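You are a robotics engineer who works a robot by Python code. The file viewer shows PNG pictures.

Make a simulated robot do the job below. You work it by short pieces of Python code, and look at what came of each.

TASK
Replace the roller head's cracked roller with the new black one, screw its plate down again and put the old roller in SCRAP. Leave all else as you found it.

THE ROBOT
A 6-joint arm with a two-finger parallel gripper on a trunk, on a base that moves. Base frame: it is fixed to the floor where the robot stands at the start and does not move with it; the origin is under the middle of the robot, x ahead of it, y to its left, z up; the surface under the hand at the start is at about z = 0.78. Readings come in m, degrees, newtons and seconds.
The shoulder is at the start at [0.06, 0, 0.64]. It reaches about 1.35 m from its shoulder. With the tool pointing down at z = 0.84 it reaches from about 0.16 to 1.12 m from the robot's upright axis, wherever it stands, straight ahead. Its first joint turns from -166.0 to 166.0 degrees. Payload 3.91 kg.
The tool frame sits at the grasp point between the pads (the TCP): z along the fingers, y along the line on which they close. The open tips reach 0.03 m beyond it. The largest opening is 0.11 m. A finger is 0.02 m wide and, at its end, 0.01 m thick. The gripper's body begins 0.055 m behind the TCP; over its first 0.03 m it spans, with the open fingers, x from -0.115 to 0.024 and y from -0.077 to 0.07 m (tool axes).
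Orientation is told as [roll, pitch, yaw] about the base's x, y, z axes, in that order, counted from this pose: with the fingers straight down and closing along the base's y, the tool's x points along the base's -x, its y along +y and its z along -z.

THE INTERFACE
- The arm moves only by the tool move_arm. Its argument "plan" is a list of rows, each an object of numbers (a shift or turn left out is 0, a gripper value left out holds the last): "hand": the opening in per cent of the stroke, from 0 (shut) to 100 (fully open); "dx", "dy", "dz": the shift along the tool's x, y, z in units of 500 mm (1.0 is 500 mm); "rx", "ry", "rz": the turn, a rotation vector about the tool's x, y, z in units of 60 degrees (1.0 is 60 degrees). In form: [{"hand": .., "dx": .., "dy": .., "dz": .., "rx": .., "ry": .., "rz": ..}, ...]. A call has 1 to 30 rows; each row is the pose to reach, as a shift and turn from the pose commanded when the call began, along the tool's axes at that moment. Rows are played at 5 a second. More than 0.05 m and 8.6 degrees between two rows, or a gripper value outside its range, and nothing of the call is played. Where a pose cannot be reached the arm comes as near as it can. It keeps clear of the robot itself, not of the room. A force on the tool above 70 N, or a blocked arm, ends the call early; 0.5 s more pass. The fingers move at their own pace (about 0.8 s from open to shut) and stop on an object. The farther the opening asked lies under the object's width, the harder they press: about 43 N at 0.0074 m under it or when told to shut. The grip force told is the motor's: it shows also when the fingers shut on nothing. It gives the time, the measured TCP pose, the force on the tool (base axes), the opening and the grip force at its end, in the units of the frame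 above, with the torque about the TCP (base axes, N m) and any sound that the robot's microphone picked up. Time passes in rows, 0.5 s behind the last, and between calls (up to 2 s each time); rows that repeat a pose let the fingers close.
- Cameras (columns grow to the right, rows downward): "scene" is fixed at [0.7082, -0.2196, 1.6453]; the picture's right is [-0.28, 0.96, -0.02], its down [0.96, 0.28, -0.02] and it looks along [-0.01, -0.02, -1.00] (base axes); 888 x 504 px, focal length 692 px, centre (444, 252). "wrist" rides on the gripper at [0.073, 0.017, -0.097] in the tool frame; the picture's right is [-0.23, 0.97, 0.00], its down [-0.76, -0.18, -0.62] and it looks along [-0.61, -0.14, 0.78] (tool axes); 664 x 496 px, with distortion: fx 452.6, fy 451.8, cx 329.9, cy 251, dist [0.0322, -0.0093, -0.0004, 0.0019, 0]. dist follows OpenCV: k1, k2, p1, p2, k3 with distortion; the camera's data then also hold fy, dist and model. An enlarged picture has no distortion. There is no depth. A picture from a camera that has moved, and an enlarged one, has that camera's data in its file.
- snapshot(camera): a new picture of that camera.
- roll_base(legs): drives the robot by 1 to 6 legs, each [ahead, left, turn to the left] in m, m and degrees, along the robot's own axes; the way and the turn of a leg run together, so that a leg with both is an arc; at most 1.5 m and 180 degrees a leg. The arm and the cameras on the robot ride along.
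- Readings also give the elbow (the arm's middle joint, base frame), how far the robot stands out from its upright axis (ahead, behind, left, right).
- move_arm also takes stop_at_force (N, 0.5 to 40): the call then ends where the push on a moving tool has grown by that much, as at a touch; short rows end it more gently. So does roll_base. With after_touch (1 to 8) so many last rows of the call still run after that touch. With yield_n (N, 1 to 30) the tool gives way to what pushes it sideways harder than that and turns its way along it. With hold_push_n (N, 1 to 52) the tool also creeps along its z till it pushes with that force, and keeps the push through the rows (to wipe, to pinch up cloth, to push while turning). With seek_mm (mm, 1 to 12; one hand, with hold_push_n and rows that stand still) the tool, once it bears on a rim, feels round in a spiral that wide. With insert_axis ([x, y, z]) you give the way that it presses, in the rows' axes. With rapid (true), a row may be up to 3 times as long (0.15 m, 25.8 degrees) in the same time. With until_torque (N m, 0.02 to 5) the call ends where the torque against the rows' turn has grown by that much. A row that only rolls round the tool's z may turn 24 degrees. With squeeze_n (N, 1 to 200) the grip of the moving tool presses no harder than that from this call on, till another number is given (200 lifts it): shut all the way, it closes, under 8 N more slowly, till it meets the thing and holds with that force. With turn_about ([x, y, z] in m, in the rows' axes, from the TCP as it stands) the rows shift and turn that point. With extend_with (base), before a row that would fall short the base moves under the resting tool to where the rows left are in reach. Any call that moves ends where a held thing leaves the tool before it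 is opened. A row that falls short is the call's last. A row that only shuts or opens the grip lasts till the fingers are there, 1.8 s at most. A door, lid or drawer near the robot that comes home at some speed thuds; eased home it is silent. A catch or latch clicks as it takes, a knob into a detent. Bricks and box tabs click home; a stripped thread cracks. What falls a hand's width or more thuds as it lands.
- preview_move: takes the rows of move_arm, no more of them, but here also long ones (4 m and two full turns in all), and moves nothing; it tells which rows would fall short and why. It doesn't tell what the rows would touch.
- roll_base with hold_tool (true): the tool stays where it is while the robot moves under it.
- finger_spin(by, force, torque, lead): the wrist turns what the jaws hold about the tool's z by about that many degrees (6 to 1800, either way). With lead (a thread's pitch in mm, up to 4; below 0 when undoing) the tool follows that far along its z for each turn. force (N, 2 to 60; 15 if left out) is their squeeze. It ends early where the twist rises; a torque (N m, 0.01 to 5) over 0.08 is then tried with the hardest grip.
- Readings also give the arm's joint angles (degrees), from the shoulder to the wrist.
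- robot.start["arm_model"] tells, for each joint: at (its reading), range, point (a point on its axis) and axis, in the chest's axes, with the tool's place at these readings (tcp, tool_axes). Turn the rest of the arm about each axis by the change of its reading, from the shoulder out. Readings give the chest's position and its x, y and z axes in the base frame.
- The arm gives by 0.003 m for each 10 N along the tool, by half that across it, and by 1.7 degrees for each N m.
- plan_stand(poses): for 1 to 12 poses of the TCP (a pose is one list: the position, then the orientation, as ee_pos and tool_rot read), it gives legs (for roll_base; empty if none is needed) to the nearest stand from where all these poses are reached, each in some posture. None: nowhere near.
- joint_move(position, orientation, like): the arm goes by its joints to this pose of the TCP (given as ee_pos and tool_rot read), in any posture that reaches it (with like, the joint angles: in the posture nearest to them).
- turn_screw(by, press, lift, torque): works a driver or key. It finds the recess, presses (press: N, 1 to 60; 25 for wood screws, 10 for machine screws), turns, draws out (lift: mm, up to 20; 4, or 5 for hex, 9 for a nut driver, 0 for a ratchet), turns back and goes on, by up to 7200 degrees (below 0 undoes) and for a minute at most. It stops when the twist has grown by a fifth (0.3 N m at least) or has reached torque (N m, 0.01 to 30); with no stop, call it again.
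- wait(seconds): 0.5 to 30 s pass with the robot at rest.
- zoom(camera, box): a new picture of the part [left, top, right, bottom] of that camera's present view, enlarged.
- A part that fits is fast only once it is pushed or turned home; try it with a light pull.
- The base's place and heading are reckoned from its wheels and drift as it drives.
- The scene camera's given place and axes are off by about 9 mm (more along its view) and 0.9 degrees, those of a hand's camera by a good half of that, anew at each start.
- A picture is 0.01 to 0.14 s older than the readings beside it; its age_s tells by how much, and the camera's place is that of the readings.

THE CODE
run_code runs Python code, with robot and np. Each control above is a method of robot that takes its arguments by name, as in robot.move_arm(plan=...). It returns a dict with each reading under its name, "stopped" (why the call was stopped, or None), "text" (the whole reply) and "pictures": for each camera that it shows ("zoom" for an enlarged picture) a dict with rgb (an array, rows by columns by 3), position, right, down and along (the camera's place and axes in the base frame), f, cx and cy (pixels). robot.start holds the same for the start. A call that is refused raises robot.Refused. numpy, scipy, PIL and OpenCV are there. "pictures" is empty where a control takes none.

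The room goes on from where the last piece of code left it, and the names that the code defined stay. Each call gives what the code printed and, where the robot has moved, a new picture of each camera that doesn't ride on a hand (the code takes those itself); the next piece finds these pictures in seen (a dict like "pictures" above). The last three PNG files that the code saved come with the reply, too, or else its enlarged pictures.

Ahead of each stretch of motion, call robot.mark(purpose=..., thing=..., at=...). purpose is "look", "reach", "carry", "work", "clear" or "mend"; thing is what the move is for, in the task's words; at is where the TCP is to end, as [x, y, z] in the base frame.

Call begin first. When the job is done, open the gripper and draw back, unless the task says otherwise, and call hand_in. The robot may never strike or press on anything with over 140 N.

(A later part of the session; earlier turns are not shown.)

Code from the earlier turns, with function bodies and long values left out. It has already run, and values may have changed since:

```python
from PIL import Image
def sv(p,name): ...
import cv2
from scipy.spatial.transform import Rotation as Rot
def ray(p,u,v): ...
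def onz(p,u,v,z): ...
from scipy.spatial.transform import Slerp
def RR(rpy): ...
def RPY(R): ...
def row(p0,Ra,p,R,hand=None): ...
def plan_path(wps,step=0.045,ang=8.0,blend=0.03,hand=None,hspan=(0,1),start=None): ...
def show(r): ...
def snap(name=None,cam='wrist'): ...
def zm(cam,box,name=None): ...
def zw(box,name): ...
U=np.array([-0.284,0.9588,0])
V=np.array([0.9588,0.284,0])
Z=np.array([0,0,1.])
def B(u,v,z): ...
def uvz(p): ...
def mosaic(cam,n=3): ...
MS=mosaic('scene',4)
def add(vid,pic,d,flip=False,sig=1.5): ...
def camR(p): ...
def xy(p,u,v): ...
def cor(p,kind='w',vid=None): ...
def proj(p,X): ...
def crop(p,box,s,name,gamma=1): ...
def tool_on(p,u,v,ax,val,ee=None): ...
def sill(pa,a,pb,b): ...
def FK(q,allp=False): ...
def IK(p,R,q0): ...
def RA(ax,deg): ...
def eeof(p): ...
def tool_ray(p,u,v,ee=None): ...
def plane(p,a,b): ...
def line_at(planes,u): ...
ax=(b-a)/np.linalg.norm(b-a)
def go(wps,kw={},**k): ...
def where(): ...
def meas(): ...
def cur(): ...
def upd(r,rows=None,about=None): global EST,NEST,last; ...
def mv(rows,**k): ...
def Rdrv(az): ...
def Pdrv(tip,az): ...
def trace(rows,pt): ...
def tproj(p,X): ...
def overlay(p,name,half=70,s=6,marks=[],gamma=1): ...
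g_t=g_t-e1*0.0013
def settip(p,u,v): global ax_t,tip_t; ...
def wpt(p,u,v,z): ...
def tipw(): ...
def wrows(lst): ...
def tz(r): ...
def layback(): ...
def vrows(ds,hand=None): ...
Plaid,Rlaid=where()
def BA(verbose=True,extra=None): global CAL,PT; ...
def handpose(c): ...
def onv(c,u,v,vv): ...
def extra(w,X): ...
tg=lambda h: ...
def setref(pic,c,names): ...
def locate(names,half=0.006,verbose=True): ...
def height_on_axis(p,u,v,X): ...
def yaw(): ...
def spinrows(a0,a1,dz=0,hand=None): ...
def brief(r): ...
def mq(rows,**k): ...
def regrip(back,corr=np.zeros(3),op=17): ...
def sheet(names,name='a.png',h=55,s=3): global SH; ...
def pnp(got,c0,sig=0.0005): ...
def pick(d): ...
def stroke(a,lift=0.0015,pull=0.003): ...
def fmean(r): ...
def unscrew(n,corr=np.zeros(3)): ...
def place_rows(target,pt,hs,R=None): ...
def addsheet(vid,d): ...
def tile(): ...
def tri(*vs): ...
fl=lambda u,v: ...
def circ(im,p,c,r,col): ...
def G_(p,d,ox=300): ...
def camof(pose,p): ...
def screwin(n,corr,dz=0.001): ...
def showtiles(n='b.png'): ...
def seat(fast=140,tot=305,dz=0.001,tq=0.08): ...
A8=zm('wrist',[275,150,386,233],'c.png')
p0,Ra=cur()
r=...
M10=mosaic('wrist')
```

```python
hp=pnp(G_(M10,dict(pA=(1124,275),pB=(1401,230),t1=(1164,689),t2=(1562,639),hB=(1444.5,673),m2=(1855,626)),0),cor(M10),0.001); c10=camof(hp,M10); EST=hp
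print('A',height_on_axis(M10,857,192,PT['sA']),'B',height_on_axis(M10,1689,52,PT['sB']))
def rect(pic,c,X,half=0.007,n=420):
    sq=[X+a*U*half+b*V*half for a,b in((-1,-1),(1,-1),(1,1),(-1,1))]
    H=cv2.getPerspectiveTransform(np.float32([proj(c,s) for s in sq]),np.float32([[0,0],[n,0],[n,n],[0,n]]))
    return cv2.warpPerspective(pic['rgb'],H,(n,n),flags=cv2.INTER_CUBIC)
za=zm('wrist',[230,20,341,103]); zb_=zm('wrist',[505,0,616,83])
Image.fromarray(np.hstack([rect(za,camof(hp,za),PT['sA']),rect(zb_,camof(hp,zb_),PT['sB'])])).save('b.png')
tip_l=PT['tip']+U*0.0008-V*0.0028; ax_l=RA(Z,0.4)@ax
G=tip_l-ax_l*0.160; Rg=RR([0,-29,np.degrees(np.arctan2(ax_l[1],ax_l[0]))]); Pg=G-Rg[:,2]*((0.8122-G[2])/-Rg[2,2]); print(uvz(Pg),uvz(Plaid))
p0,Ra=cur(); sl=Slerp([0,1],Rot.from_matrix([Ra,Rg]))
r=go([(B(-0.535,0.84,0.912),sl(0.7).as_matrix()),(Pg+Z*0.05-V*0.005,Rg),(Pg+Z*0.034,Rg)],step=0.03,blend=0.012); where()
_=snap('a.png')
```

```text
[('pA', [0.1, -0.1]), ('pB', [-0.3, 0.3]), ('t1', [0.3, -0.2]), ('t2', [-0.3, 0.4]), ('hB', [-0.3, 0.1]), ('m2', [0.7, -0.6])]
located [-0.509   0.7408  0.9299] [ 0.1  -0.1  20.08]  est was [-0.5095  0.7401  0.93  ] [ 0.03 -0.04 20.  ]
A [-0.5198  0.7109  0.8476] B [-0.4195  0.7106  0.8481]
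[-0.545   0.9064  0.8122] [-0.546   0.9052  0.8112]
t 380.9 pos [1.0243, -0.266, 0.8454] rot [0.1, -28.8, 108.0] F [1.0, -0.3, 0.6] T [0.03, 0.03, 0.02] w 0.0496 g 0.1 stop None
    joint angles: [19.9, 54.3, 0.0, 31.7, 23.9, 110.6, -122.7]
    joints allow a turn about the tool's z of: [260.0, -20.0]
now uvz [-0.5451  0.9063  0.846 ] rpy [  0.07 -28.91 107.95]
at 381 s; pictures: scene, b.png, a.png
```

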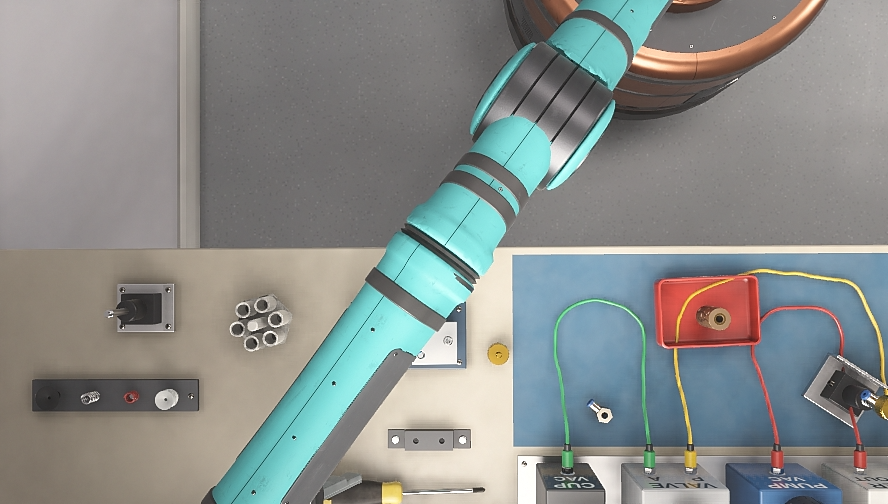

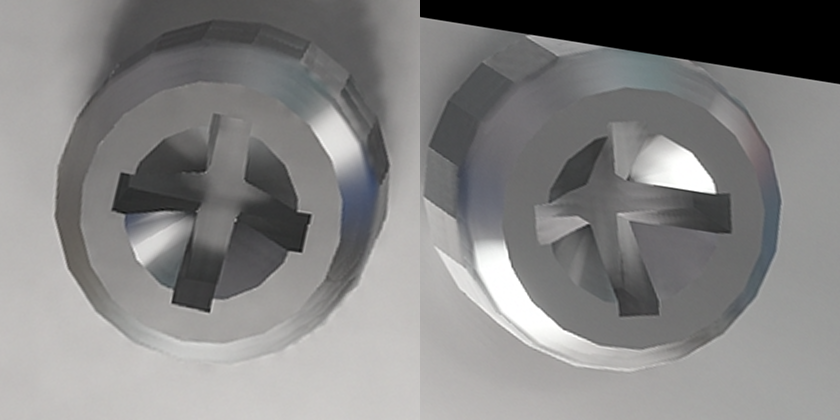

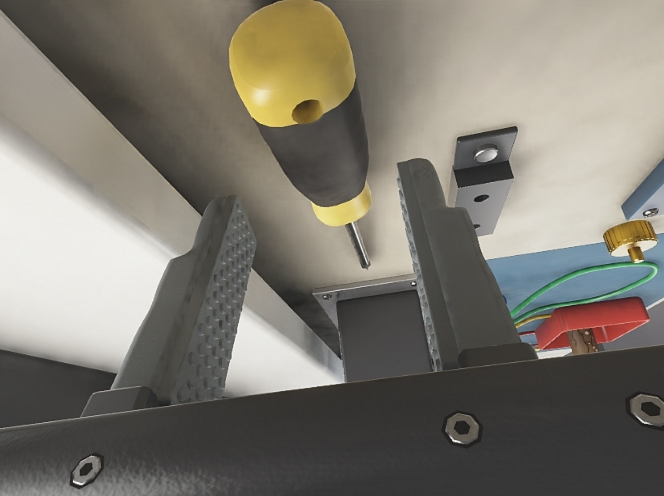

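```python
r=go([(Pg,Rg)],step=0.02,kw=dict(stop_at_force=6)); assert not r['stopped']
r=mq([dict(hand=0)],squeeze_n=200); Pg_act,Rg_act=where(); assert r['gripper_width']>0.03
tip_t=Rg_act.T@(tip_l-Pg_act); tip_t[1]=-0.002; ax_t=(tip_t-g_t)/np.linalg.norm(tip_t-g_t); print(tip_t)
zs=PT['sB'][2]
p1,R1=Pdrv(B(-0.4205,0.7105,zs+0.010),-79.5)
sl=Slerp([0,1],Rot.from_matrix([Rg_act,R1]))
wps=[(Pg_act+Z*0.04-V*0.008,Rg_act),(B(-0.53,0.86,0.93),sl(0.15).as_matrix()),(B(-0.46,0.78,1.035),sl(0.58).as_matrix()),(p1+Z*0.012,R1),(p1,R1)]
rows=plan_path(wps,step=0.035,ang=6.5,blend=0.02); tr=np.array(list(trace(rows,tip_t))); print(tr[-9:])
assert all((t[2]>0.857) or t[1]>0.80 for t in tr)
robot.mark(purpose='carry',thing='screwdriver',at=list(p1))
r=go(wps,step=0.035,ang=6.5,blend=0.02); print(uvz(tipw()))
T6=zm('wrist',[310,275,421,358]); inv=overlay(T6,'a.png',half=100,s=5)
```

```text
t 383.0 pos [1.0239, -0.2649, 0.8128] rot [0.1, -28.8, 107.9] F [1.2, -0.8, 0.5] T [0.03, 0.02, 0.02] w 0.0496 g 0.0 stop None
    joint angles: [19.9, 53.2, 0.0, 37.1, 23.4, 106.6, -124.5]
    joints allow a turn about the tool's z of: [270.0, -20.0]
t 383.5 [-0.5451  0.9063  0.8127] [0.2, -28.8, 107.7] F [0.06, 0.17, -0.07] T [-0.06, -0.01, 0.02] w 0.0326 g 42.5 j7 -124.3 None []
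now uvz [-0.545   0.9063  0.8127] rpy [  0.08 -28.9  107.81]
[-0.1359 -0.002   0.1062]
[[-0.3688  0.7912  0.8815]
 [-0.3736  0.7784  0.8836]
 [-0.3806  0.7666  0.8776]
 [-0.3885  0.7548  0.8724]
 [-0.397   0.7428  0.8692]
 [-0.4058  0.7306  0.8678]
 [-0.4148  0.7184  0.8685]
 [-0.4212  0.7114  0.8663]
 [-0.4205  0.7105  0.858 ]]
t 388.1 pos [0.7968, -0.1838, 1.0311] rot [1.6, 57.3, 101.7] F [-0.3, -0.1, -1.1] T [0.0, 0.01, -0.02] w 0.0326 g 43.3 stop None
    joint angles: [1.1, 10.9, 0.0, 91.2, -59.2, 74.3, -86.3]
    joints allow a turn about the tool's z of: [250.0, -80.0]
[-0.4191  0.7101  0.8582]
origin 266 152 tip px [366.5858 252.6344]
at 388 s; pictures: scene, a.png
```

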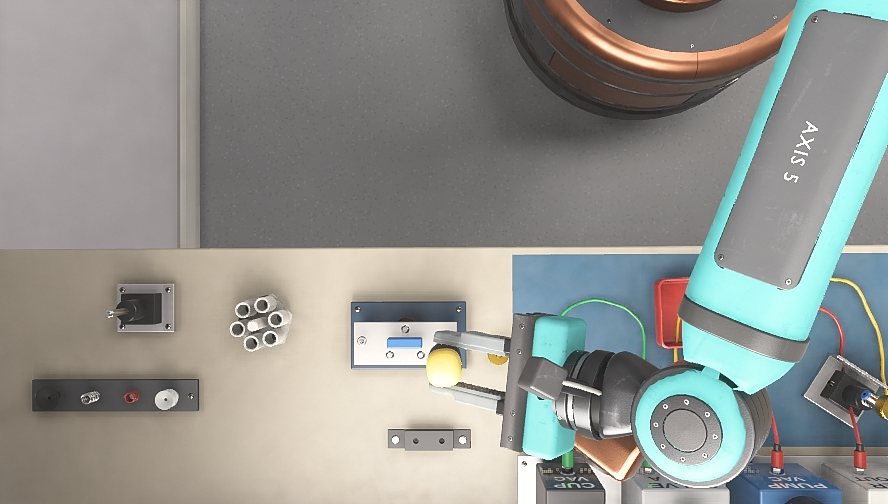

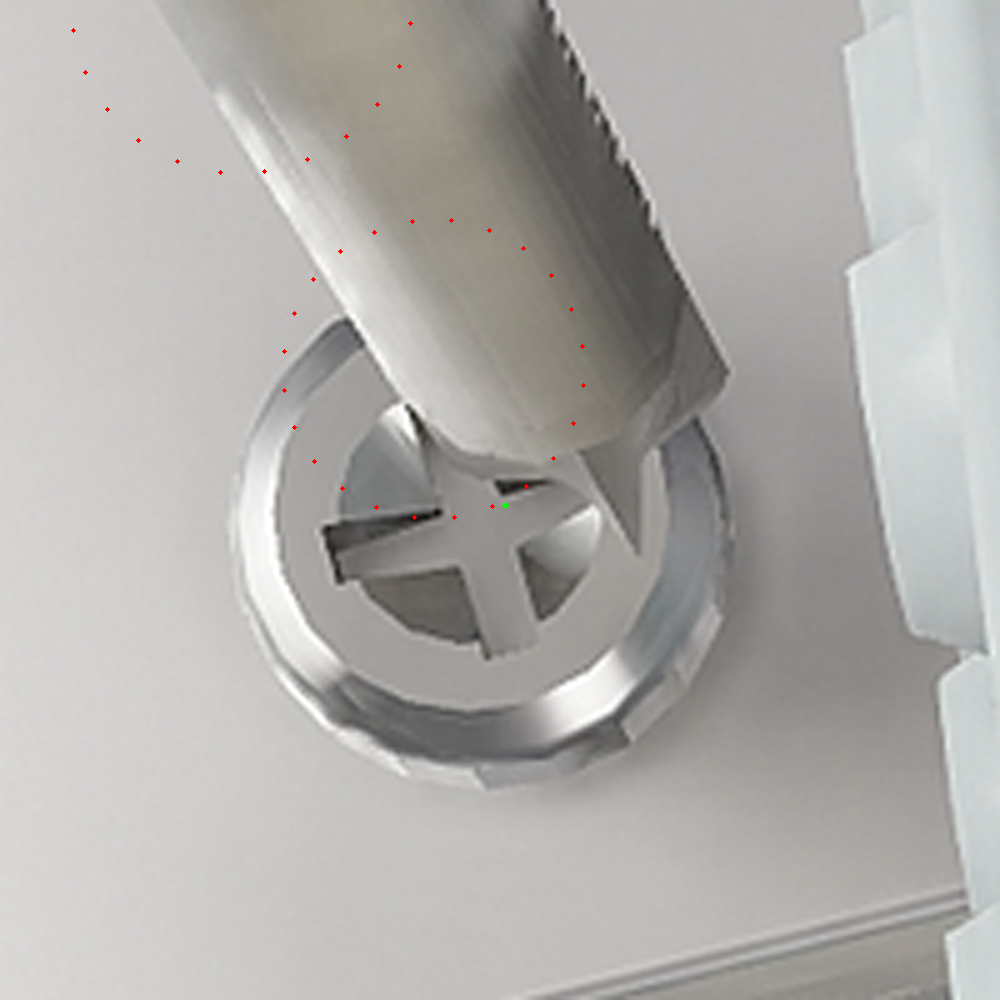

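```python
settip(T6,385.6,238.9)
sB=wpt(T6,*inv(471,515),zs); t0=tipw(); print(uvz(sB),uvz(t0))
d=sB+Z*0.003-t0; d[:2]*=0.85
robot.mark(purpose='work',thing='plate screw',at=list(EST[0]+d-Z*0.005))
r=mq(vrows([d*0.5,d]))
T6=zm('wrist',[310,275,421,358]); inv=overlay(T6,'a.png',half=80,marks=[tproj(T6,tip_t+ax_t*0.003)]); print(uvz(tipw()))
```

```text
tip_t [-0.1353  0.0002  0.1072] [-0.8397  0.0014  0.5431]
[-0.4211  0.7113  0.848 ] [-0.42    0.7077  0.8583]
t 389.0 [-0.4041  0.7144  1.0225] [1.6, 57.3, 101.7] F [0.2, -0.4, -1.2] T [0.02, 0.04, -0.02] w 0.0326 g 42.4 j7 -85.7 None []
origin 305 158 tip px [385.6 238.9]
[-0.4207  0.7106  0.8508]
at 389 s; pictures: scene, a.png
```

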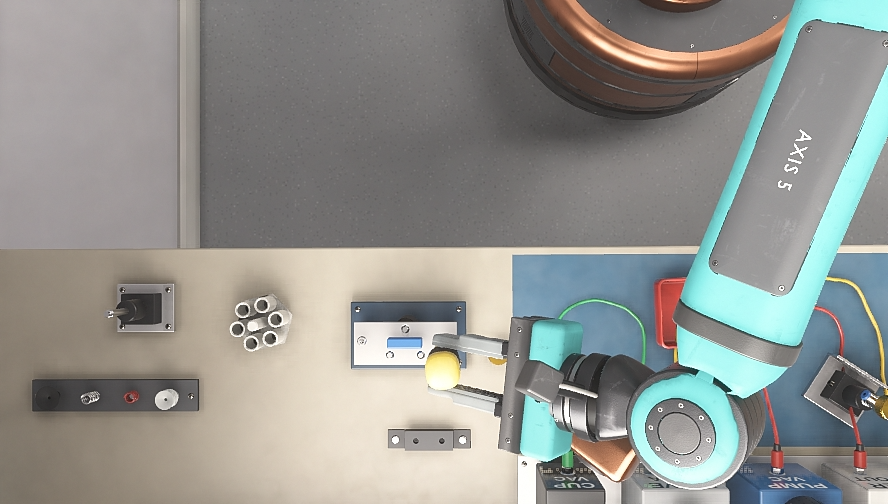

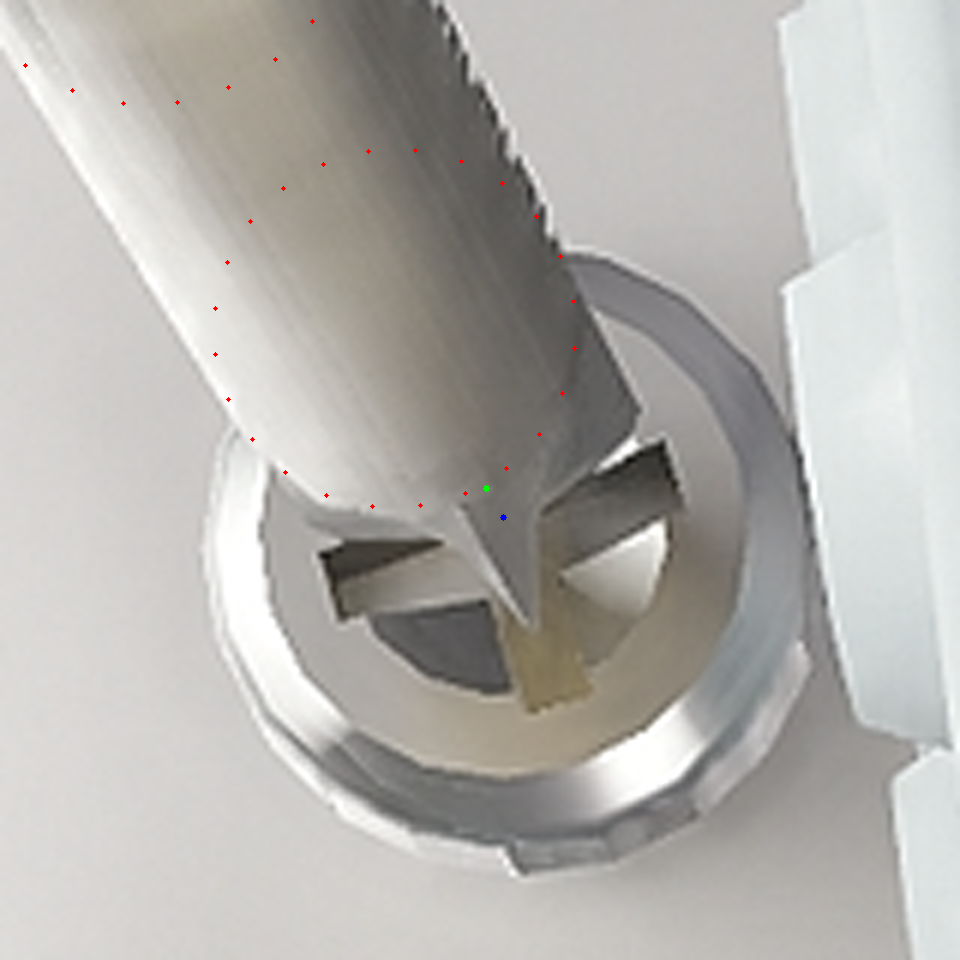

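```python
r=mq(vrows([-0.002,-0.004,-0.0055,-0.007,-0.008]))
T6=zm('wrist',[310,275,421,358]); inv=overlay(T6,'b.png',half=80)
Fz=r['wrist_force'][2]; dzp=float(np.clip((12-Fz)*0.00025,-0.001,0.003)); print(dzp)
r=mv(wrows([(-Z*dzp,0)]+[(-Z*dzp,-0.6*k) for k in range(1,30)]),until_torque=0.25); print(tz(r))
T6=zm('wrist',[310,275,421,358]); inv=overlay(T6,'a.png',half=80)
```

```text
t 390.5 [-0.4039  0.7142  1.0175] [1.0, 57.6, 101.3] F [0.1, 1.5, 10.4] T [0.09, 0.0, -0.01] w 0.0326 g 42.9 j7 -84.9 None []
origin 305 158 tip px [385.6 238.9]
0.0003999999999999999
t 399.3 pos [0.8048, -0.1843, 1.0183] rot [1.5, 57.6, 84.9] F [0.0, 0.7, 8.6] T [-0.05, 0.07, 0.25] w 0.0326 g 42.9 stop None
    joint angles: [0.9, 16.8, 0.0, 84.6, -57.2, 88.8, -77.9]
    joints allow a turn about the tool's z of: [250.0, -90.0]
0.2530698575540391
origin 305 158 tip px [385.6 238.9]
at 399 s; pictures: scene, b.png, a.png
```

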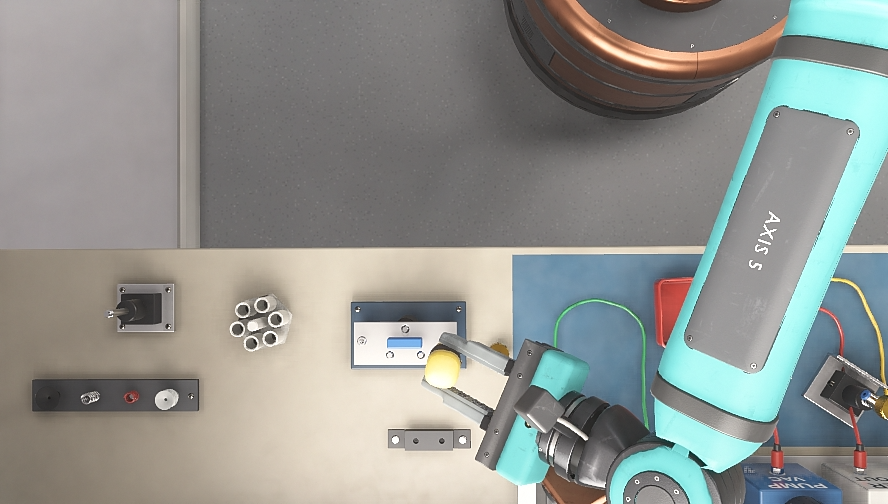

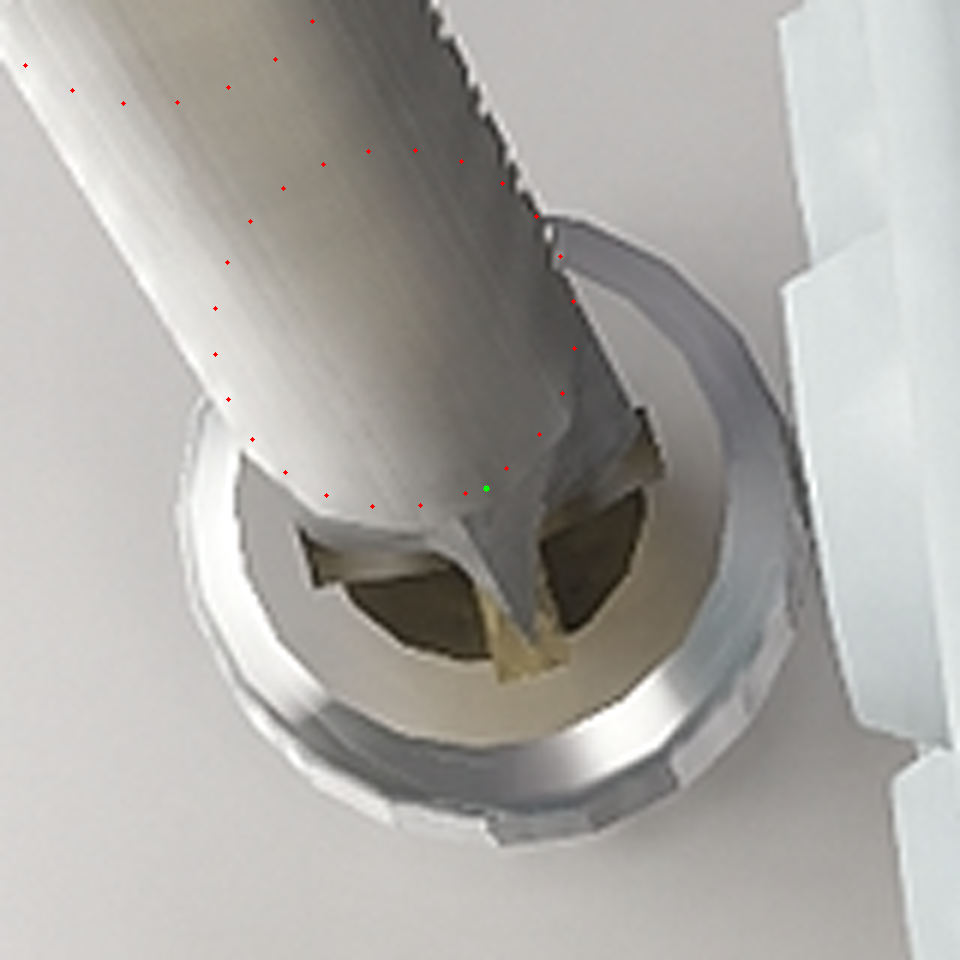

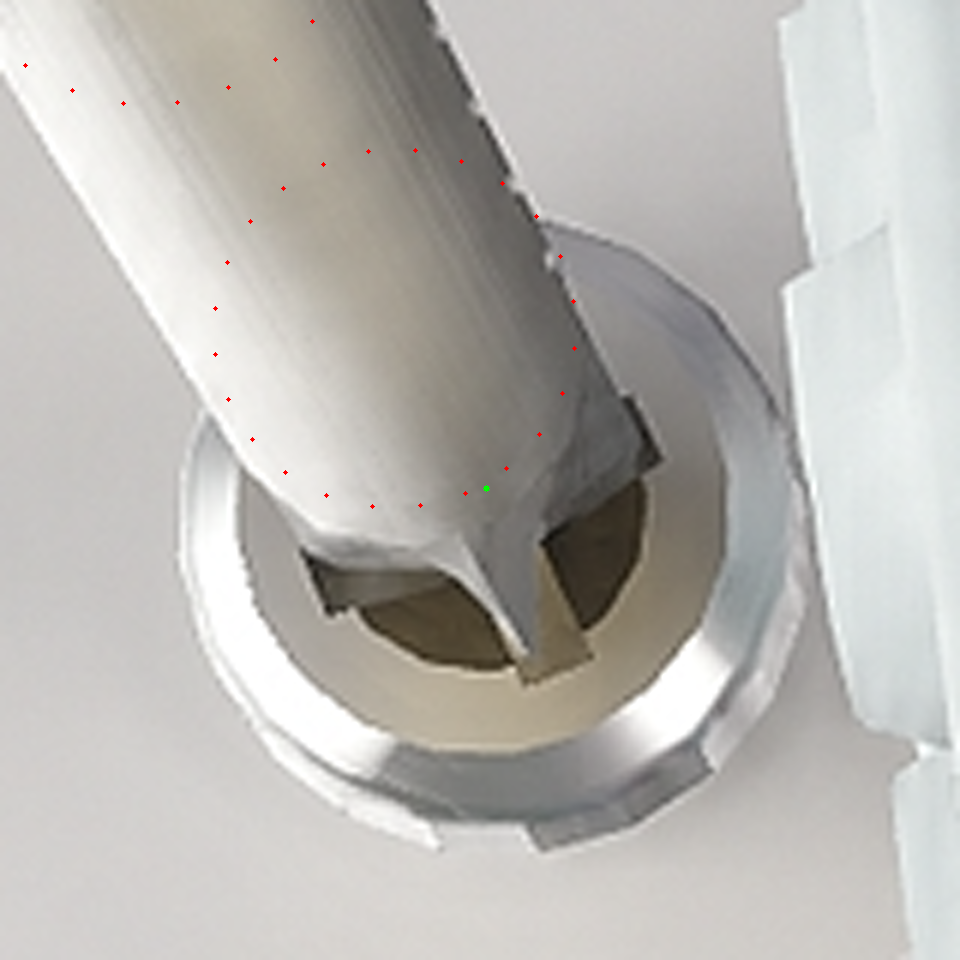

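```python
r=mv(wrows([(-Z*0.001,0)]+[(-Z*0.001,-0.6*k) for k in range(1,7)]),until_torque=0.12); print(tz(r))
T6=zm('wrist',[310,275,421,358]); inv=overlay(T6,'a.png',half=80)
```

```text
t 401.1 pos [0.8068, -0.1847, 1.0179] rot [2.0, 57.7, 81.6] F [-1.7, 1.5, 14.1] T [0.06, 0.4, 0.28] w 0.0326 g 42.9 stop None
    joint angles: [1.1, 18.2, 0.0, 82.7, -56.5, 92.1, -76.7]
    joints allow a turn about the tool's z of: [240.0, -90.0]
0.3183333389438408
origin 305 158 tip px [385.6 238.9]
at 401 s; pictures: scene, a.png
```

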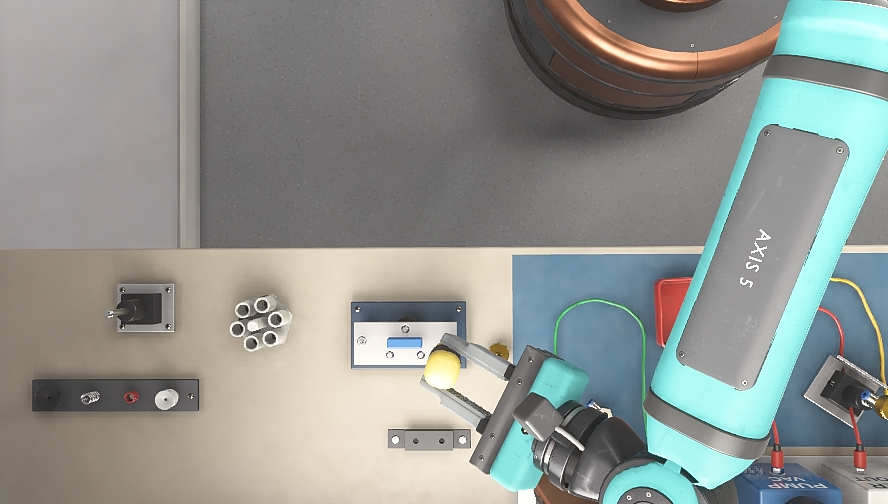

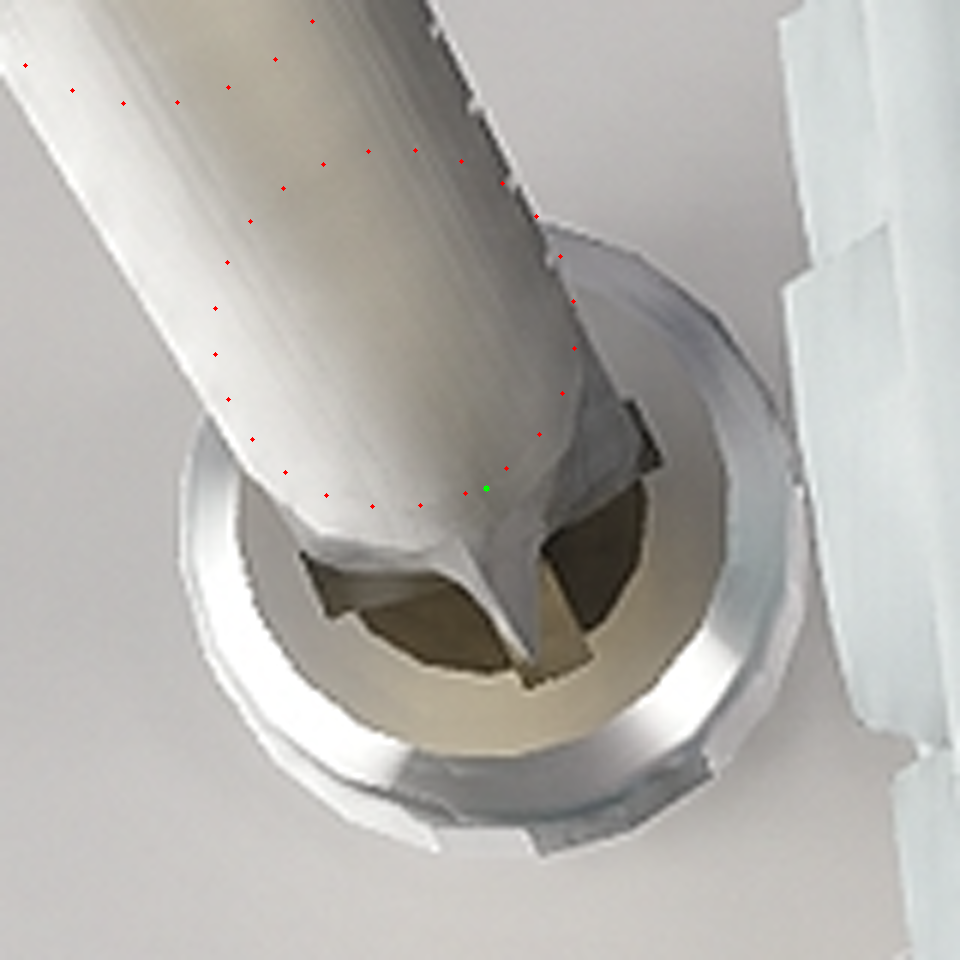

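```python
dAB=np.r_[(PT['sA']-PT['sB'])[:2],0]
robot.mark(purpose='carry',thing='screwdriver',at=list(EST[0]+dAB+Z*0.008))
r=mv(wrows([(Z*0.002,1.5),(Z*0.008,2),(Z*0.02,2),(Z*0.033+dAB*0.08,2.5),(Z*0.038+dAB*0.3,3),(Z*0.038+dAB*0.55,3.5),(Z*0.037+dAB*0.78,4),(Z*0.031+dAB*0.95,4.5),(Z*0.021+dAB,4.5),(Z*0.014+dAB,4.5),(Z*0.011+dAB,4.5)])); print(uvz(tipw()))
T6=zm('wrist',[310,275,421,358]); inv=overlay(T6,'a.png',half=80)
```

```text
t 403.6 pos [0.8332, -0.2837, 1.0249] rot [1.2, 57.4, 84.7] F [-0.5, 0.0, -0.9] T [-0.01, -0.03, -0.02] w 0.0326 g 42.7 stop None
    joint angles: [8.0, 20.2, 0.0, 78.9, -57.9, 83.7, -83.5]
    joints allow a turn about the tool's z of: [250.0, -80.0]
[-0.5233  0.7107  0.853 ]
origin 305 158 tip px [385.6 238.9]
at 404 s; pictures: scene, a.png
```

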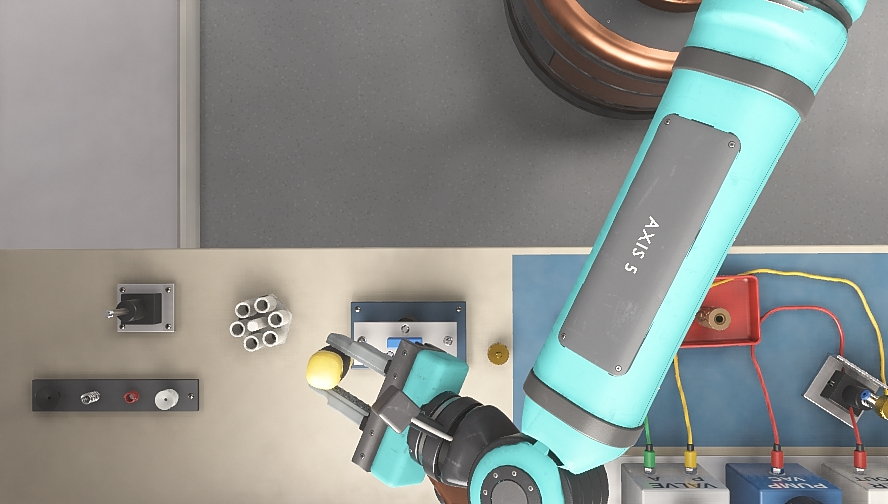

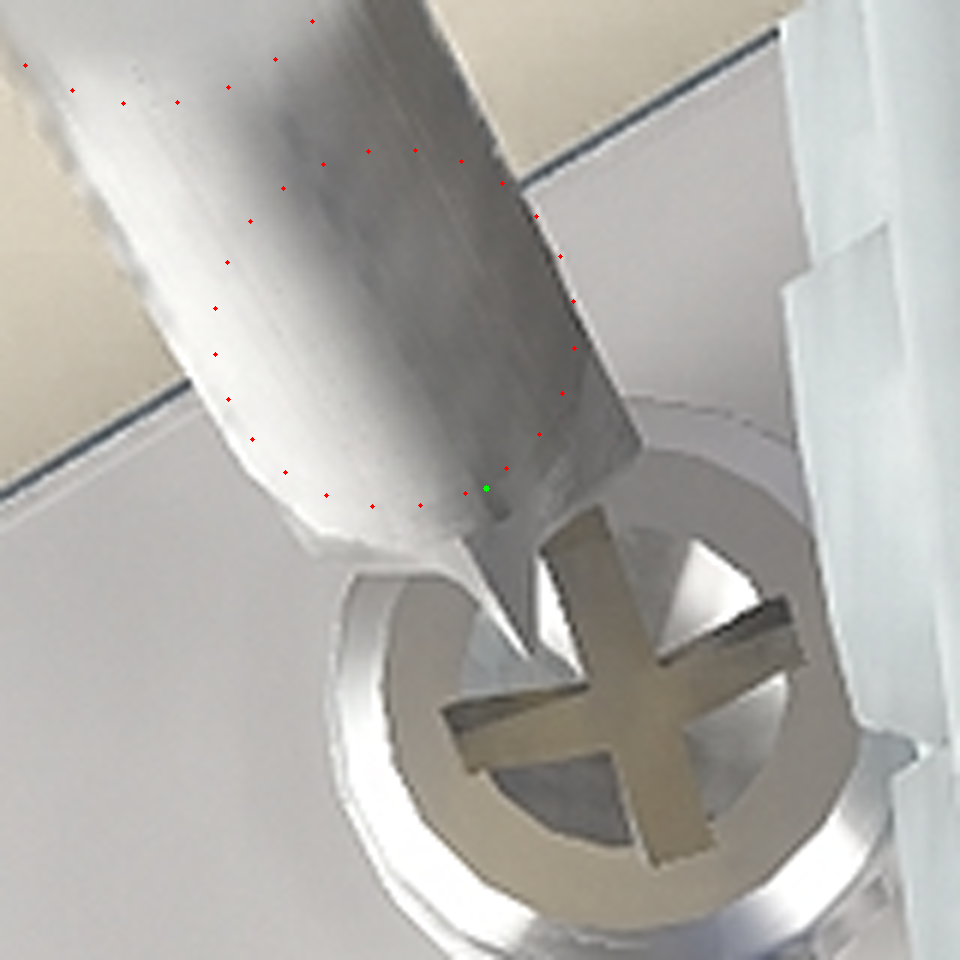

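```python
settip(T6,385.3,243.8)
sA=wpt(T6,*inv(624,686),zs); t0=tipw(); print(uvz(sA),uvz(t0))
d=sA+Z*0.002-t0; d[:2]*=0.85
robot.mark(purpose='work',thing='plate screw',at=list(EST[0]+d-Z*0.004))
r=mq(vrows([d*0.6,d]))
T6=zm('wrist',[310,275,421,358]); inv=overlay(T6,'a.png',half=80,marks=[tproj(T6,tip_t+ax_t*0.002)]); print(uvz(tipw()))
```

```text
tip_t [-0.1356  0.0001  0.1068] [-0.8414  0.0007  0.5404]
[-0.5199  0.7103  0.848 ] [-0.5228  0.711   0.8529]
t 404.5 [-0.505   0.7187  1.0212] [0.9, 57.4, 84.6] F [-0.5, 0.4, -1.2] T [0.05, -0.03, 0.0] w 0.0326 g 43.4 j7 -83.0 None []
origin 305 163 tip px [385.3 243.8]
[-0.52    0.7107  0.8495]
at 404 s; pictures: scene, a.png
```

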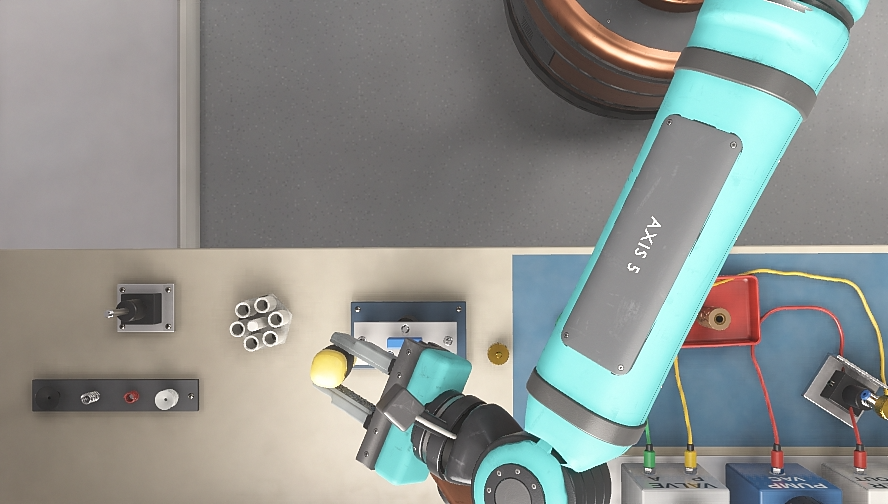

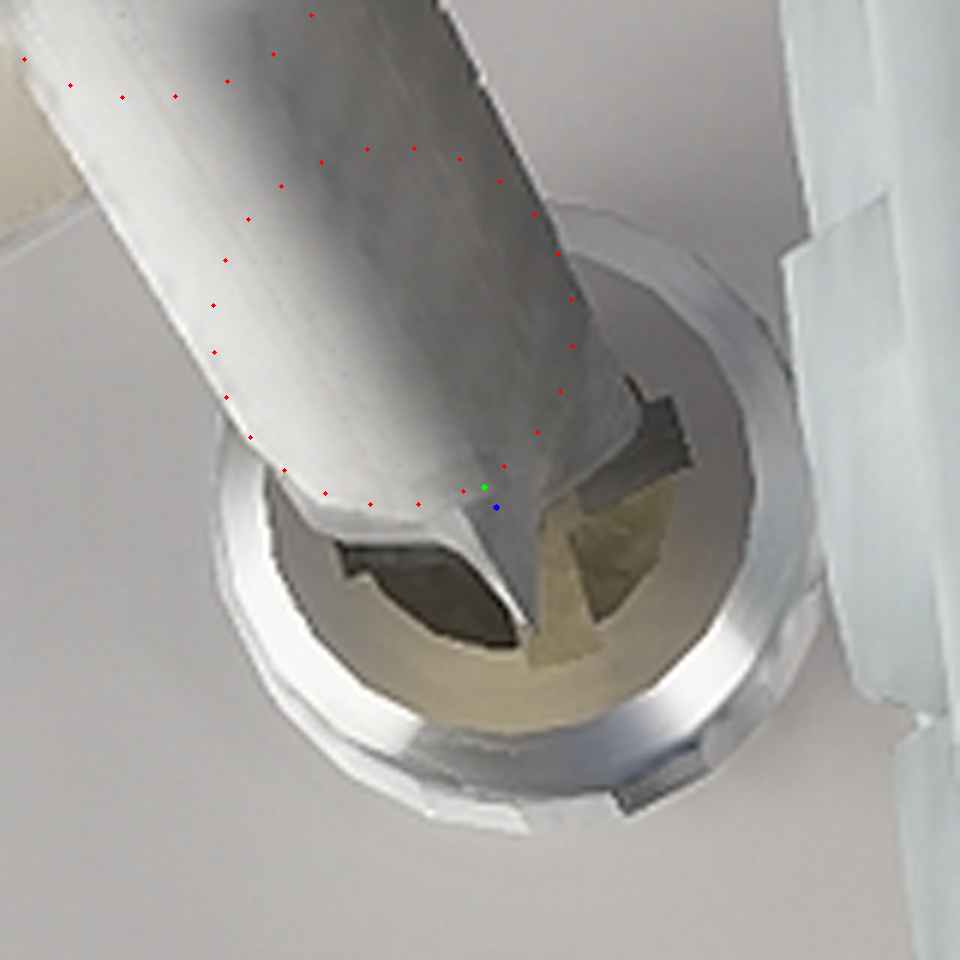

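```python
d=wpt(T6,*inv(512,488),zs)-tipw(); dl=np.r_[d[:2],0]*0.7; print(uvz(d))
r=mq(vrows([dl-Z*k for k in (0.001,0.003,0.005,0.0065)]))
T6=zm('wrist',[310,275,421,358]); inv=overlay(T6,'b.png',half=80)
Fz=r['wrist_force'][2]; dzp=float(np.clip((13-Fz)*0.00025,-0.001,0.003)); print(dzp)
rows=wrows([(-Z*dzp,0)]+[(-Z*dzp,-0.9*k) for k in range(1,24)]); assert robot.preview_move(plan=rows)['text'].startswith('every')
r=mv(rows,until_torque=0.29); print(tz(r))
T6=zm('wrist',[310,275,421,358]); inv=overlay(T6,'a.png',half=80)
```

```text
[-0.     -0.0004 -0.0015]
t 405.4 [-0.5043  0.7173  1.0177] [0.4, 57.6, 84.3] F [0.6, 0.2, 5.4] T [-0.09, -0.13, 0.03] w 0.0326 g 42.8 j7 -82.4 None []
origin 305 163 tip px [385.3 243.8]
0.0019
t 412.0 pos [0.8355, -0.2791, 1.0168] rot [1.0, 58.4, 69.7] F [-0.1, -0.2, 3.8] T [-0.07, 0.07, -0.01] w 0.0326 g 42.4 stop stopped in row 19: the torque grew by the amount asked; the commanded pose is now the measured one
    joint angles: [7.9, 25.2, 0.0, 72.4, -56.6, 97.1, -76.7]
    joints allow a turn about the tool's z of: [240.0, -90.0]
    stopped in row 19: the torque grew by the amount asked; the commanded pose is now the measured one
-0.009927316324799006
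origin 305 163 tip px [385.3 243.8]
at 412 s; pictures: scene, b.png, a.png
```

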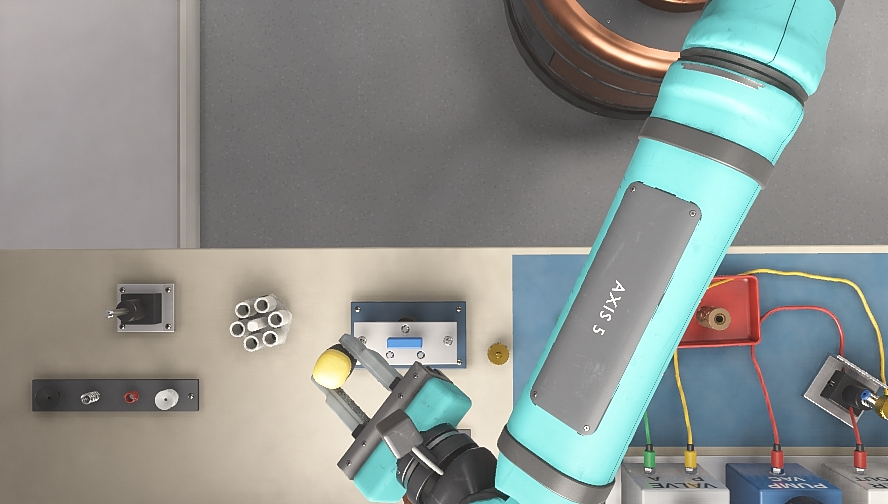

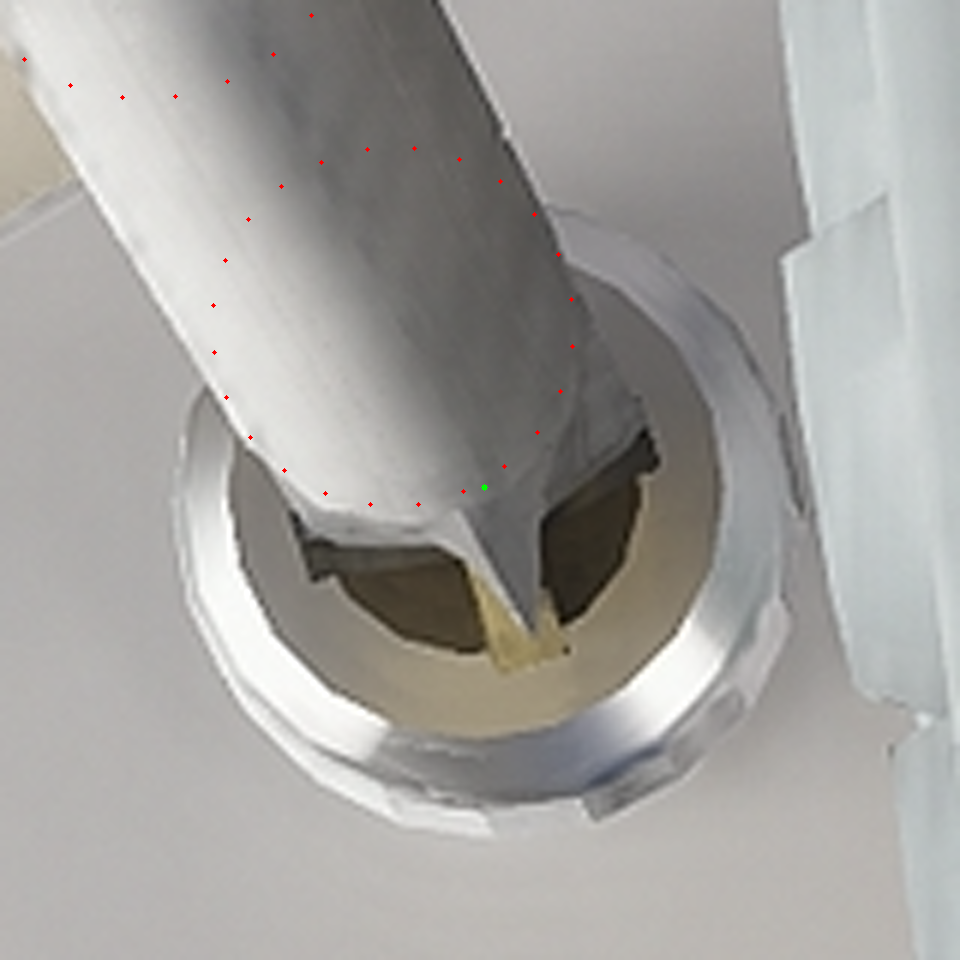

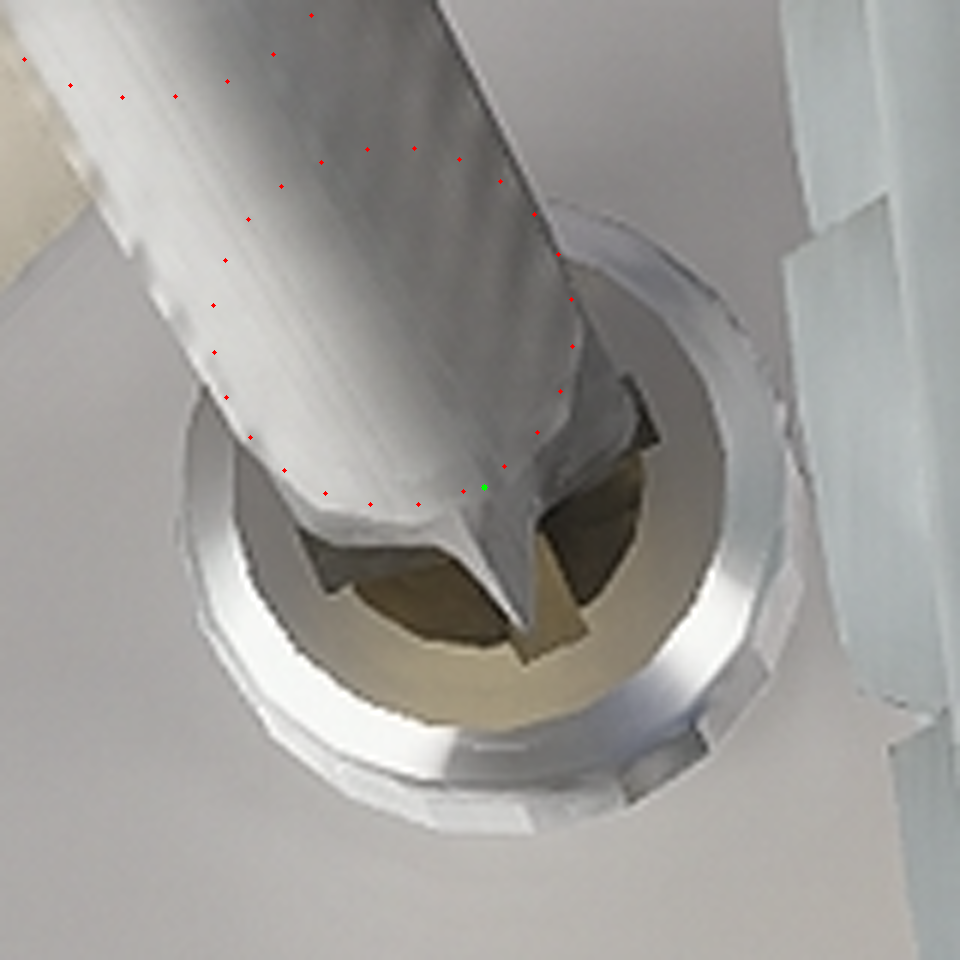

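```python
pb,Rb=layback(); pb=pb+V*0.002; print(uvz(pb),RPY(Rb))
p0,Ra=cur(); Rm=Rdrv(-80); sl=Slerp([0,1],Rot.from_matrix([Rb,Rm]))
wps=[(p0+Z*0.032,Ra),(B(-0.52,0.79,1.04),sl(0.62).as_matrix()),(B(-0.54,0.865,0.925),sl(0.13).as_matrix()),(pb+Z*0.04-V*0.004,Rb),(pb+Z*0.010,Rb)]
rows=plan_path(wps,step=0.03,ang=7,blend=0.015); tr=np.array(list(trace(rows,tip_t))); print(tr)
assert all((t[2]>0.868) or t[1]>0.78 for t in tr[1:])
robot.mark(purpose='carry',thing='screwdriver',at=list(pb))
r=go(wps,step=0.03,ang=7,blend=0.015); where()
r=mq(vrows([-0.003,-0.006,-0.008,-0.010,-0.012,-0.014,-0.016]),stop_at_force=2.5); Plaid,Rlaid=where()
_=snap('b.png')
```

```text
[-0.5463  0.907   0.8103] [ -0.0021 -29.9072 107.4009]
[[-0.5202  0.7099  0.8576]
 [-0.5192  0.7125  0.8747]
 [-0.5077  0.7267  0.8753]
 [-0.496   0.7407  0.8744]
 [-0.4841  0.7536  0.8748]
 [-0.4721  0.7653  0.8763]
 [-0.4603  0.7757  0.8791]
 [-0.4489  0.7848  0.883 ]
 [-0.4374  0.7937  0.8845]
 [-0.4232  0.8056  0.8782]
 [-0.4104  0.8175  0.8728]
 [-0.3993  0.8292  0.8692]
 [-0.3901  0.8406  0.8671]
 [-0.3828  0.8519  0.8665]
 [-0.3777  0.8631  0.8662]
 [-0.3761  0.8755  0.8537]
 [-0.3754  0.8881  0.8392]
 [-0.3752  0.8992  0.824 ]
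 [-0.3755  0.9029  0.805 ]
 [-0.3755  0.9042  0.7954]]
t 417.2 pos [1.0246, -0.2667, 0.8227] rot [-0.1, -30.1, 107.7] F [0.6, -0.4, 0.0] T [-0.06, -0.01, -0.01] w 0.0326 g 42.9 stop None
    joint angles: [20.1, 54.0, 0.0, 34.8, 24.7, 108.4, -123.5]
    joints allow a turn about the tool's z of: [270.0, -20.0]
now uvz [-0.5465  0.9072  0.8219] rpy [ -0.09 -29.99 107.57]
t 418.8 [-0.5467  0.9073  0.8132] [-0.1, -30.1, 107.7] F [-0.6, 0.8, -0.1] T [0.0, -0.05, 0.0] w 0.0326 g 43.0 j7 -124.0 stopped in row 6: the force on the tool changed by as much as was asked; the commanded pose now lies on the row's line, as far along as the tool got []
now uvz [-0.5461  0.907   0.8128] rpy [ -0.1  -30.09 107.67]
at 419 s; pictures: scene, b.png
```

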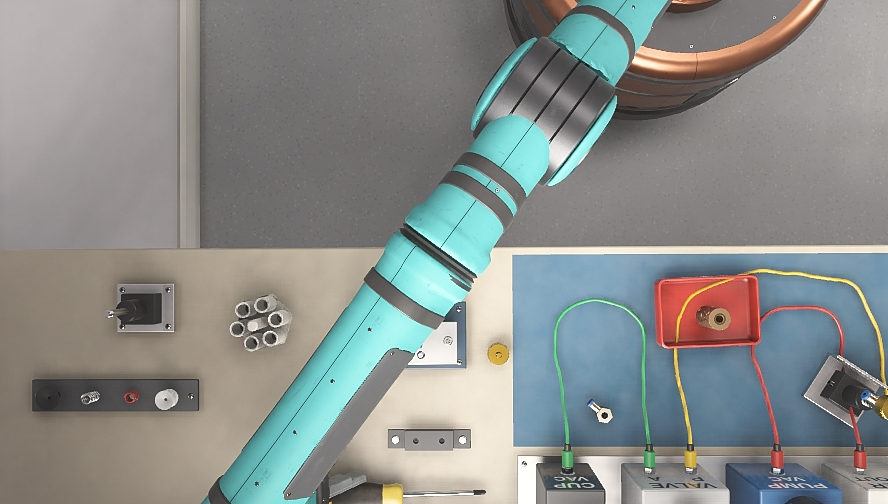

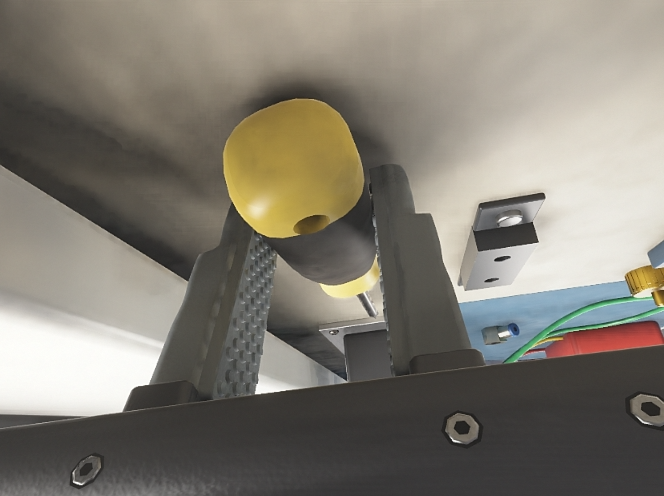

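```python
tgt=B(-0.47,0.50,1.0)
robot.mark(purpose='clear',thing='screwdriver',at=list(tgt))
r=mq([dict(hand=45)])
Re=RR([0,0,28]); sl=Slerp([0,1],Rot.from_matrix([Rlaid,Re]))
r=go([(Plaid+Z*0.045,Rlaid),(B(-0.535,0.83,0.93),sl(0.25).as_matrix()),(tgt,Re)],hand=100,hspan=(0.3,0.9),step=0.04,blend=0.02); where()
Sf=zm('scene',[345,295,475,375],'a.png')
w=snap(); q=proj(cor(w),B(-0.47,0.70,0.82)); zf=zw([q[0]-90,q[1]-68,q[0]+90,q[1]+68],'b.png')
S1=snap(cam='scene'); Sb=cv2.resize(MS['rgb'],(888,504),interpolation=cv2.INTER_AREA)
Image.fromarray(np.vstack([Sb[240:],S1['rgb'][240:]])).resize((1776,1056),Image.LANCZOS).save('c.png')
```

```text
t 419.4 [-0.5472  0.9071  0.8135] [-0.1, -30.1, 107.7] F [-0.26, 0.04, 0.05] T [0.0, 0.0, 0.0] w 0.0496 g 0.0 j7 -124.0 None []
t 422.9 pos [0.6115, -0.3051, 0.9981] rot [-0.3, -0.4, 28.1] F [0.1, -0.9, -0.2] T [0.01, -0.01, 0.02] w 0.1097 g 0.1 stop None
    joint angles: [29.1, 2.9, 0.0, 94.4, 0.1, 82.1, -57.2]
    joints allow a turn about the tool's z of: [230.0, -110.0]
now uvz [-0.4672  0.4994  0.998 ] rpy [-0.33 -0.31 28.06]
at 423 s; pictures: scene, a.png, b.png, c.png
```

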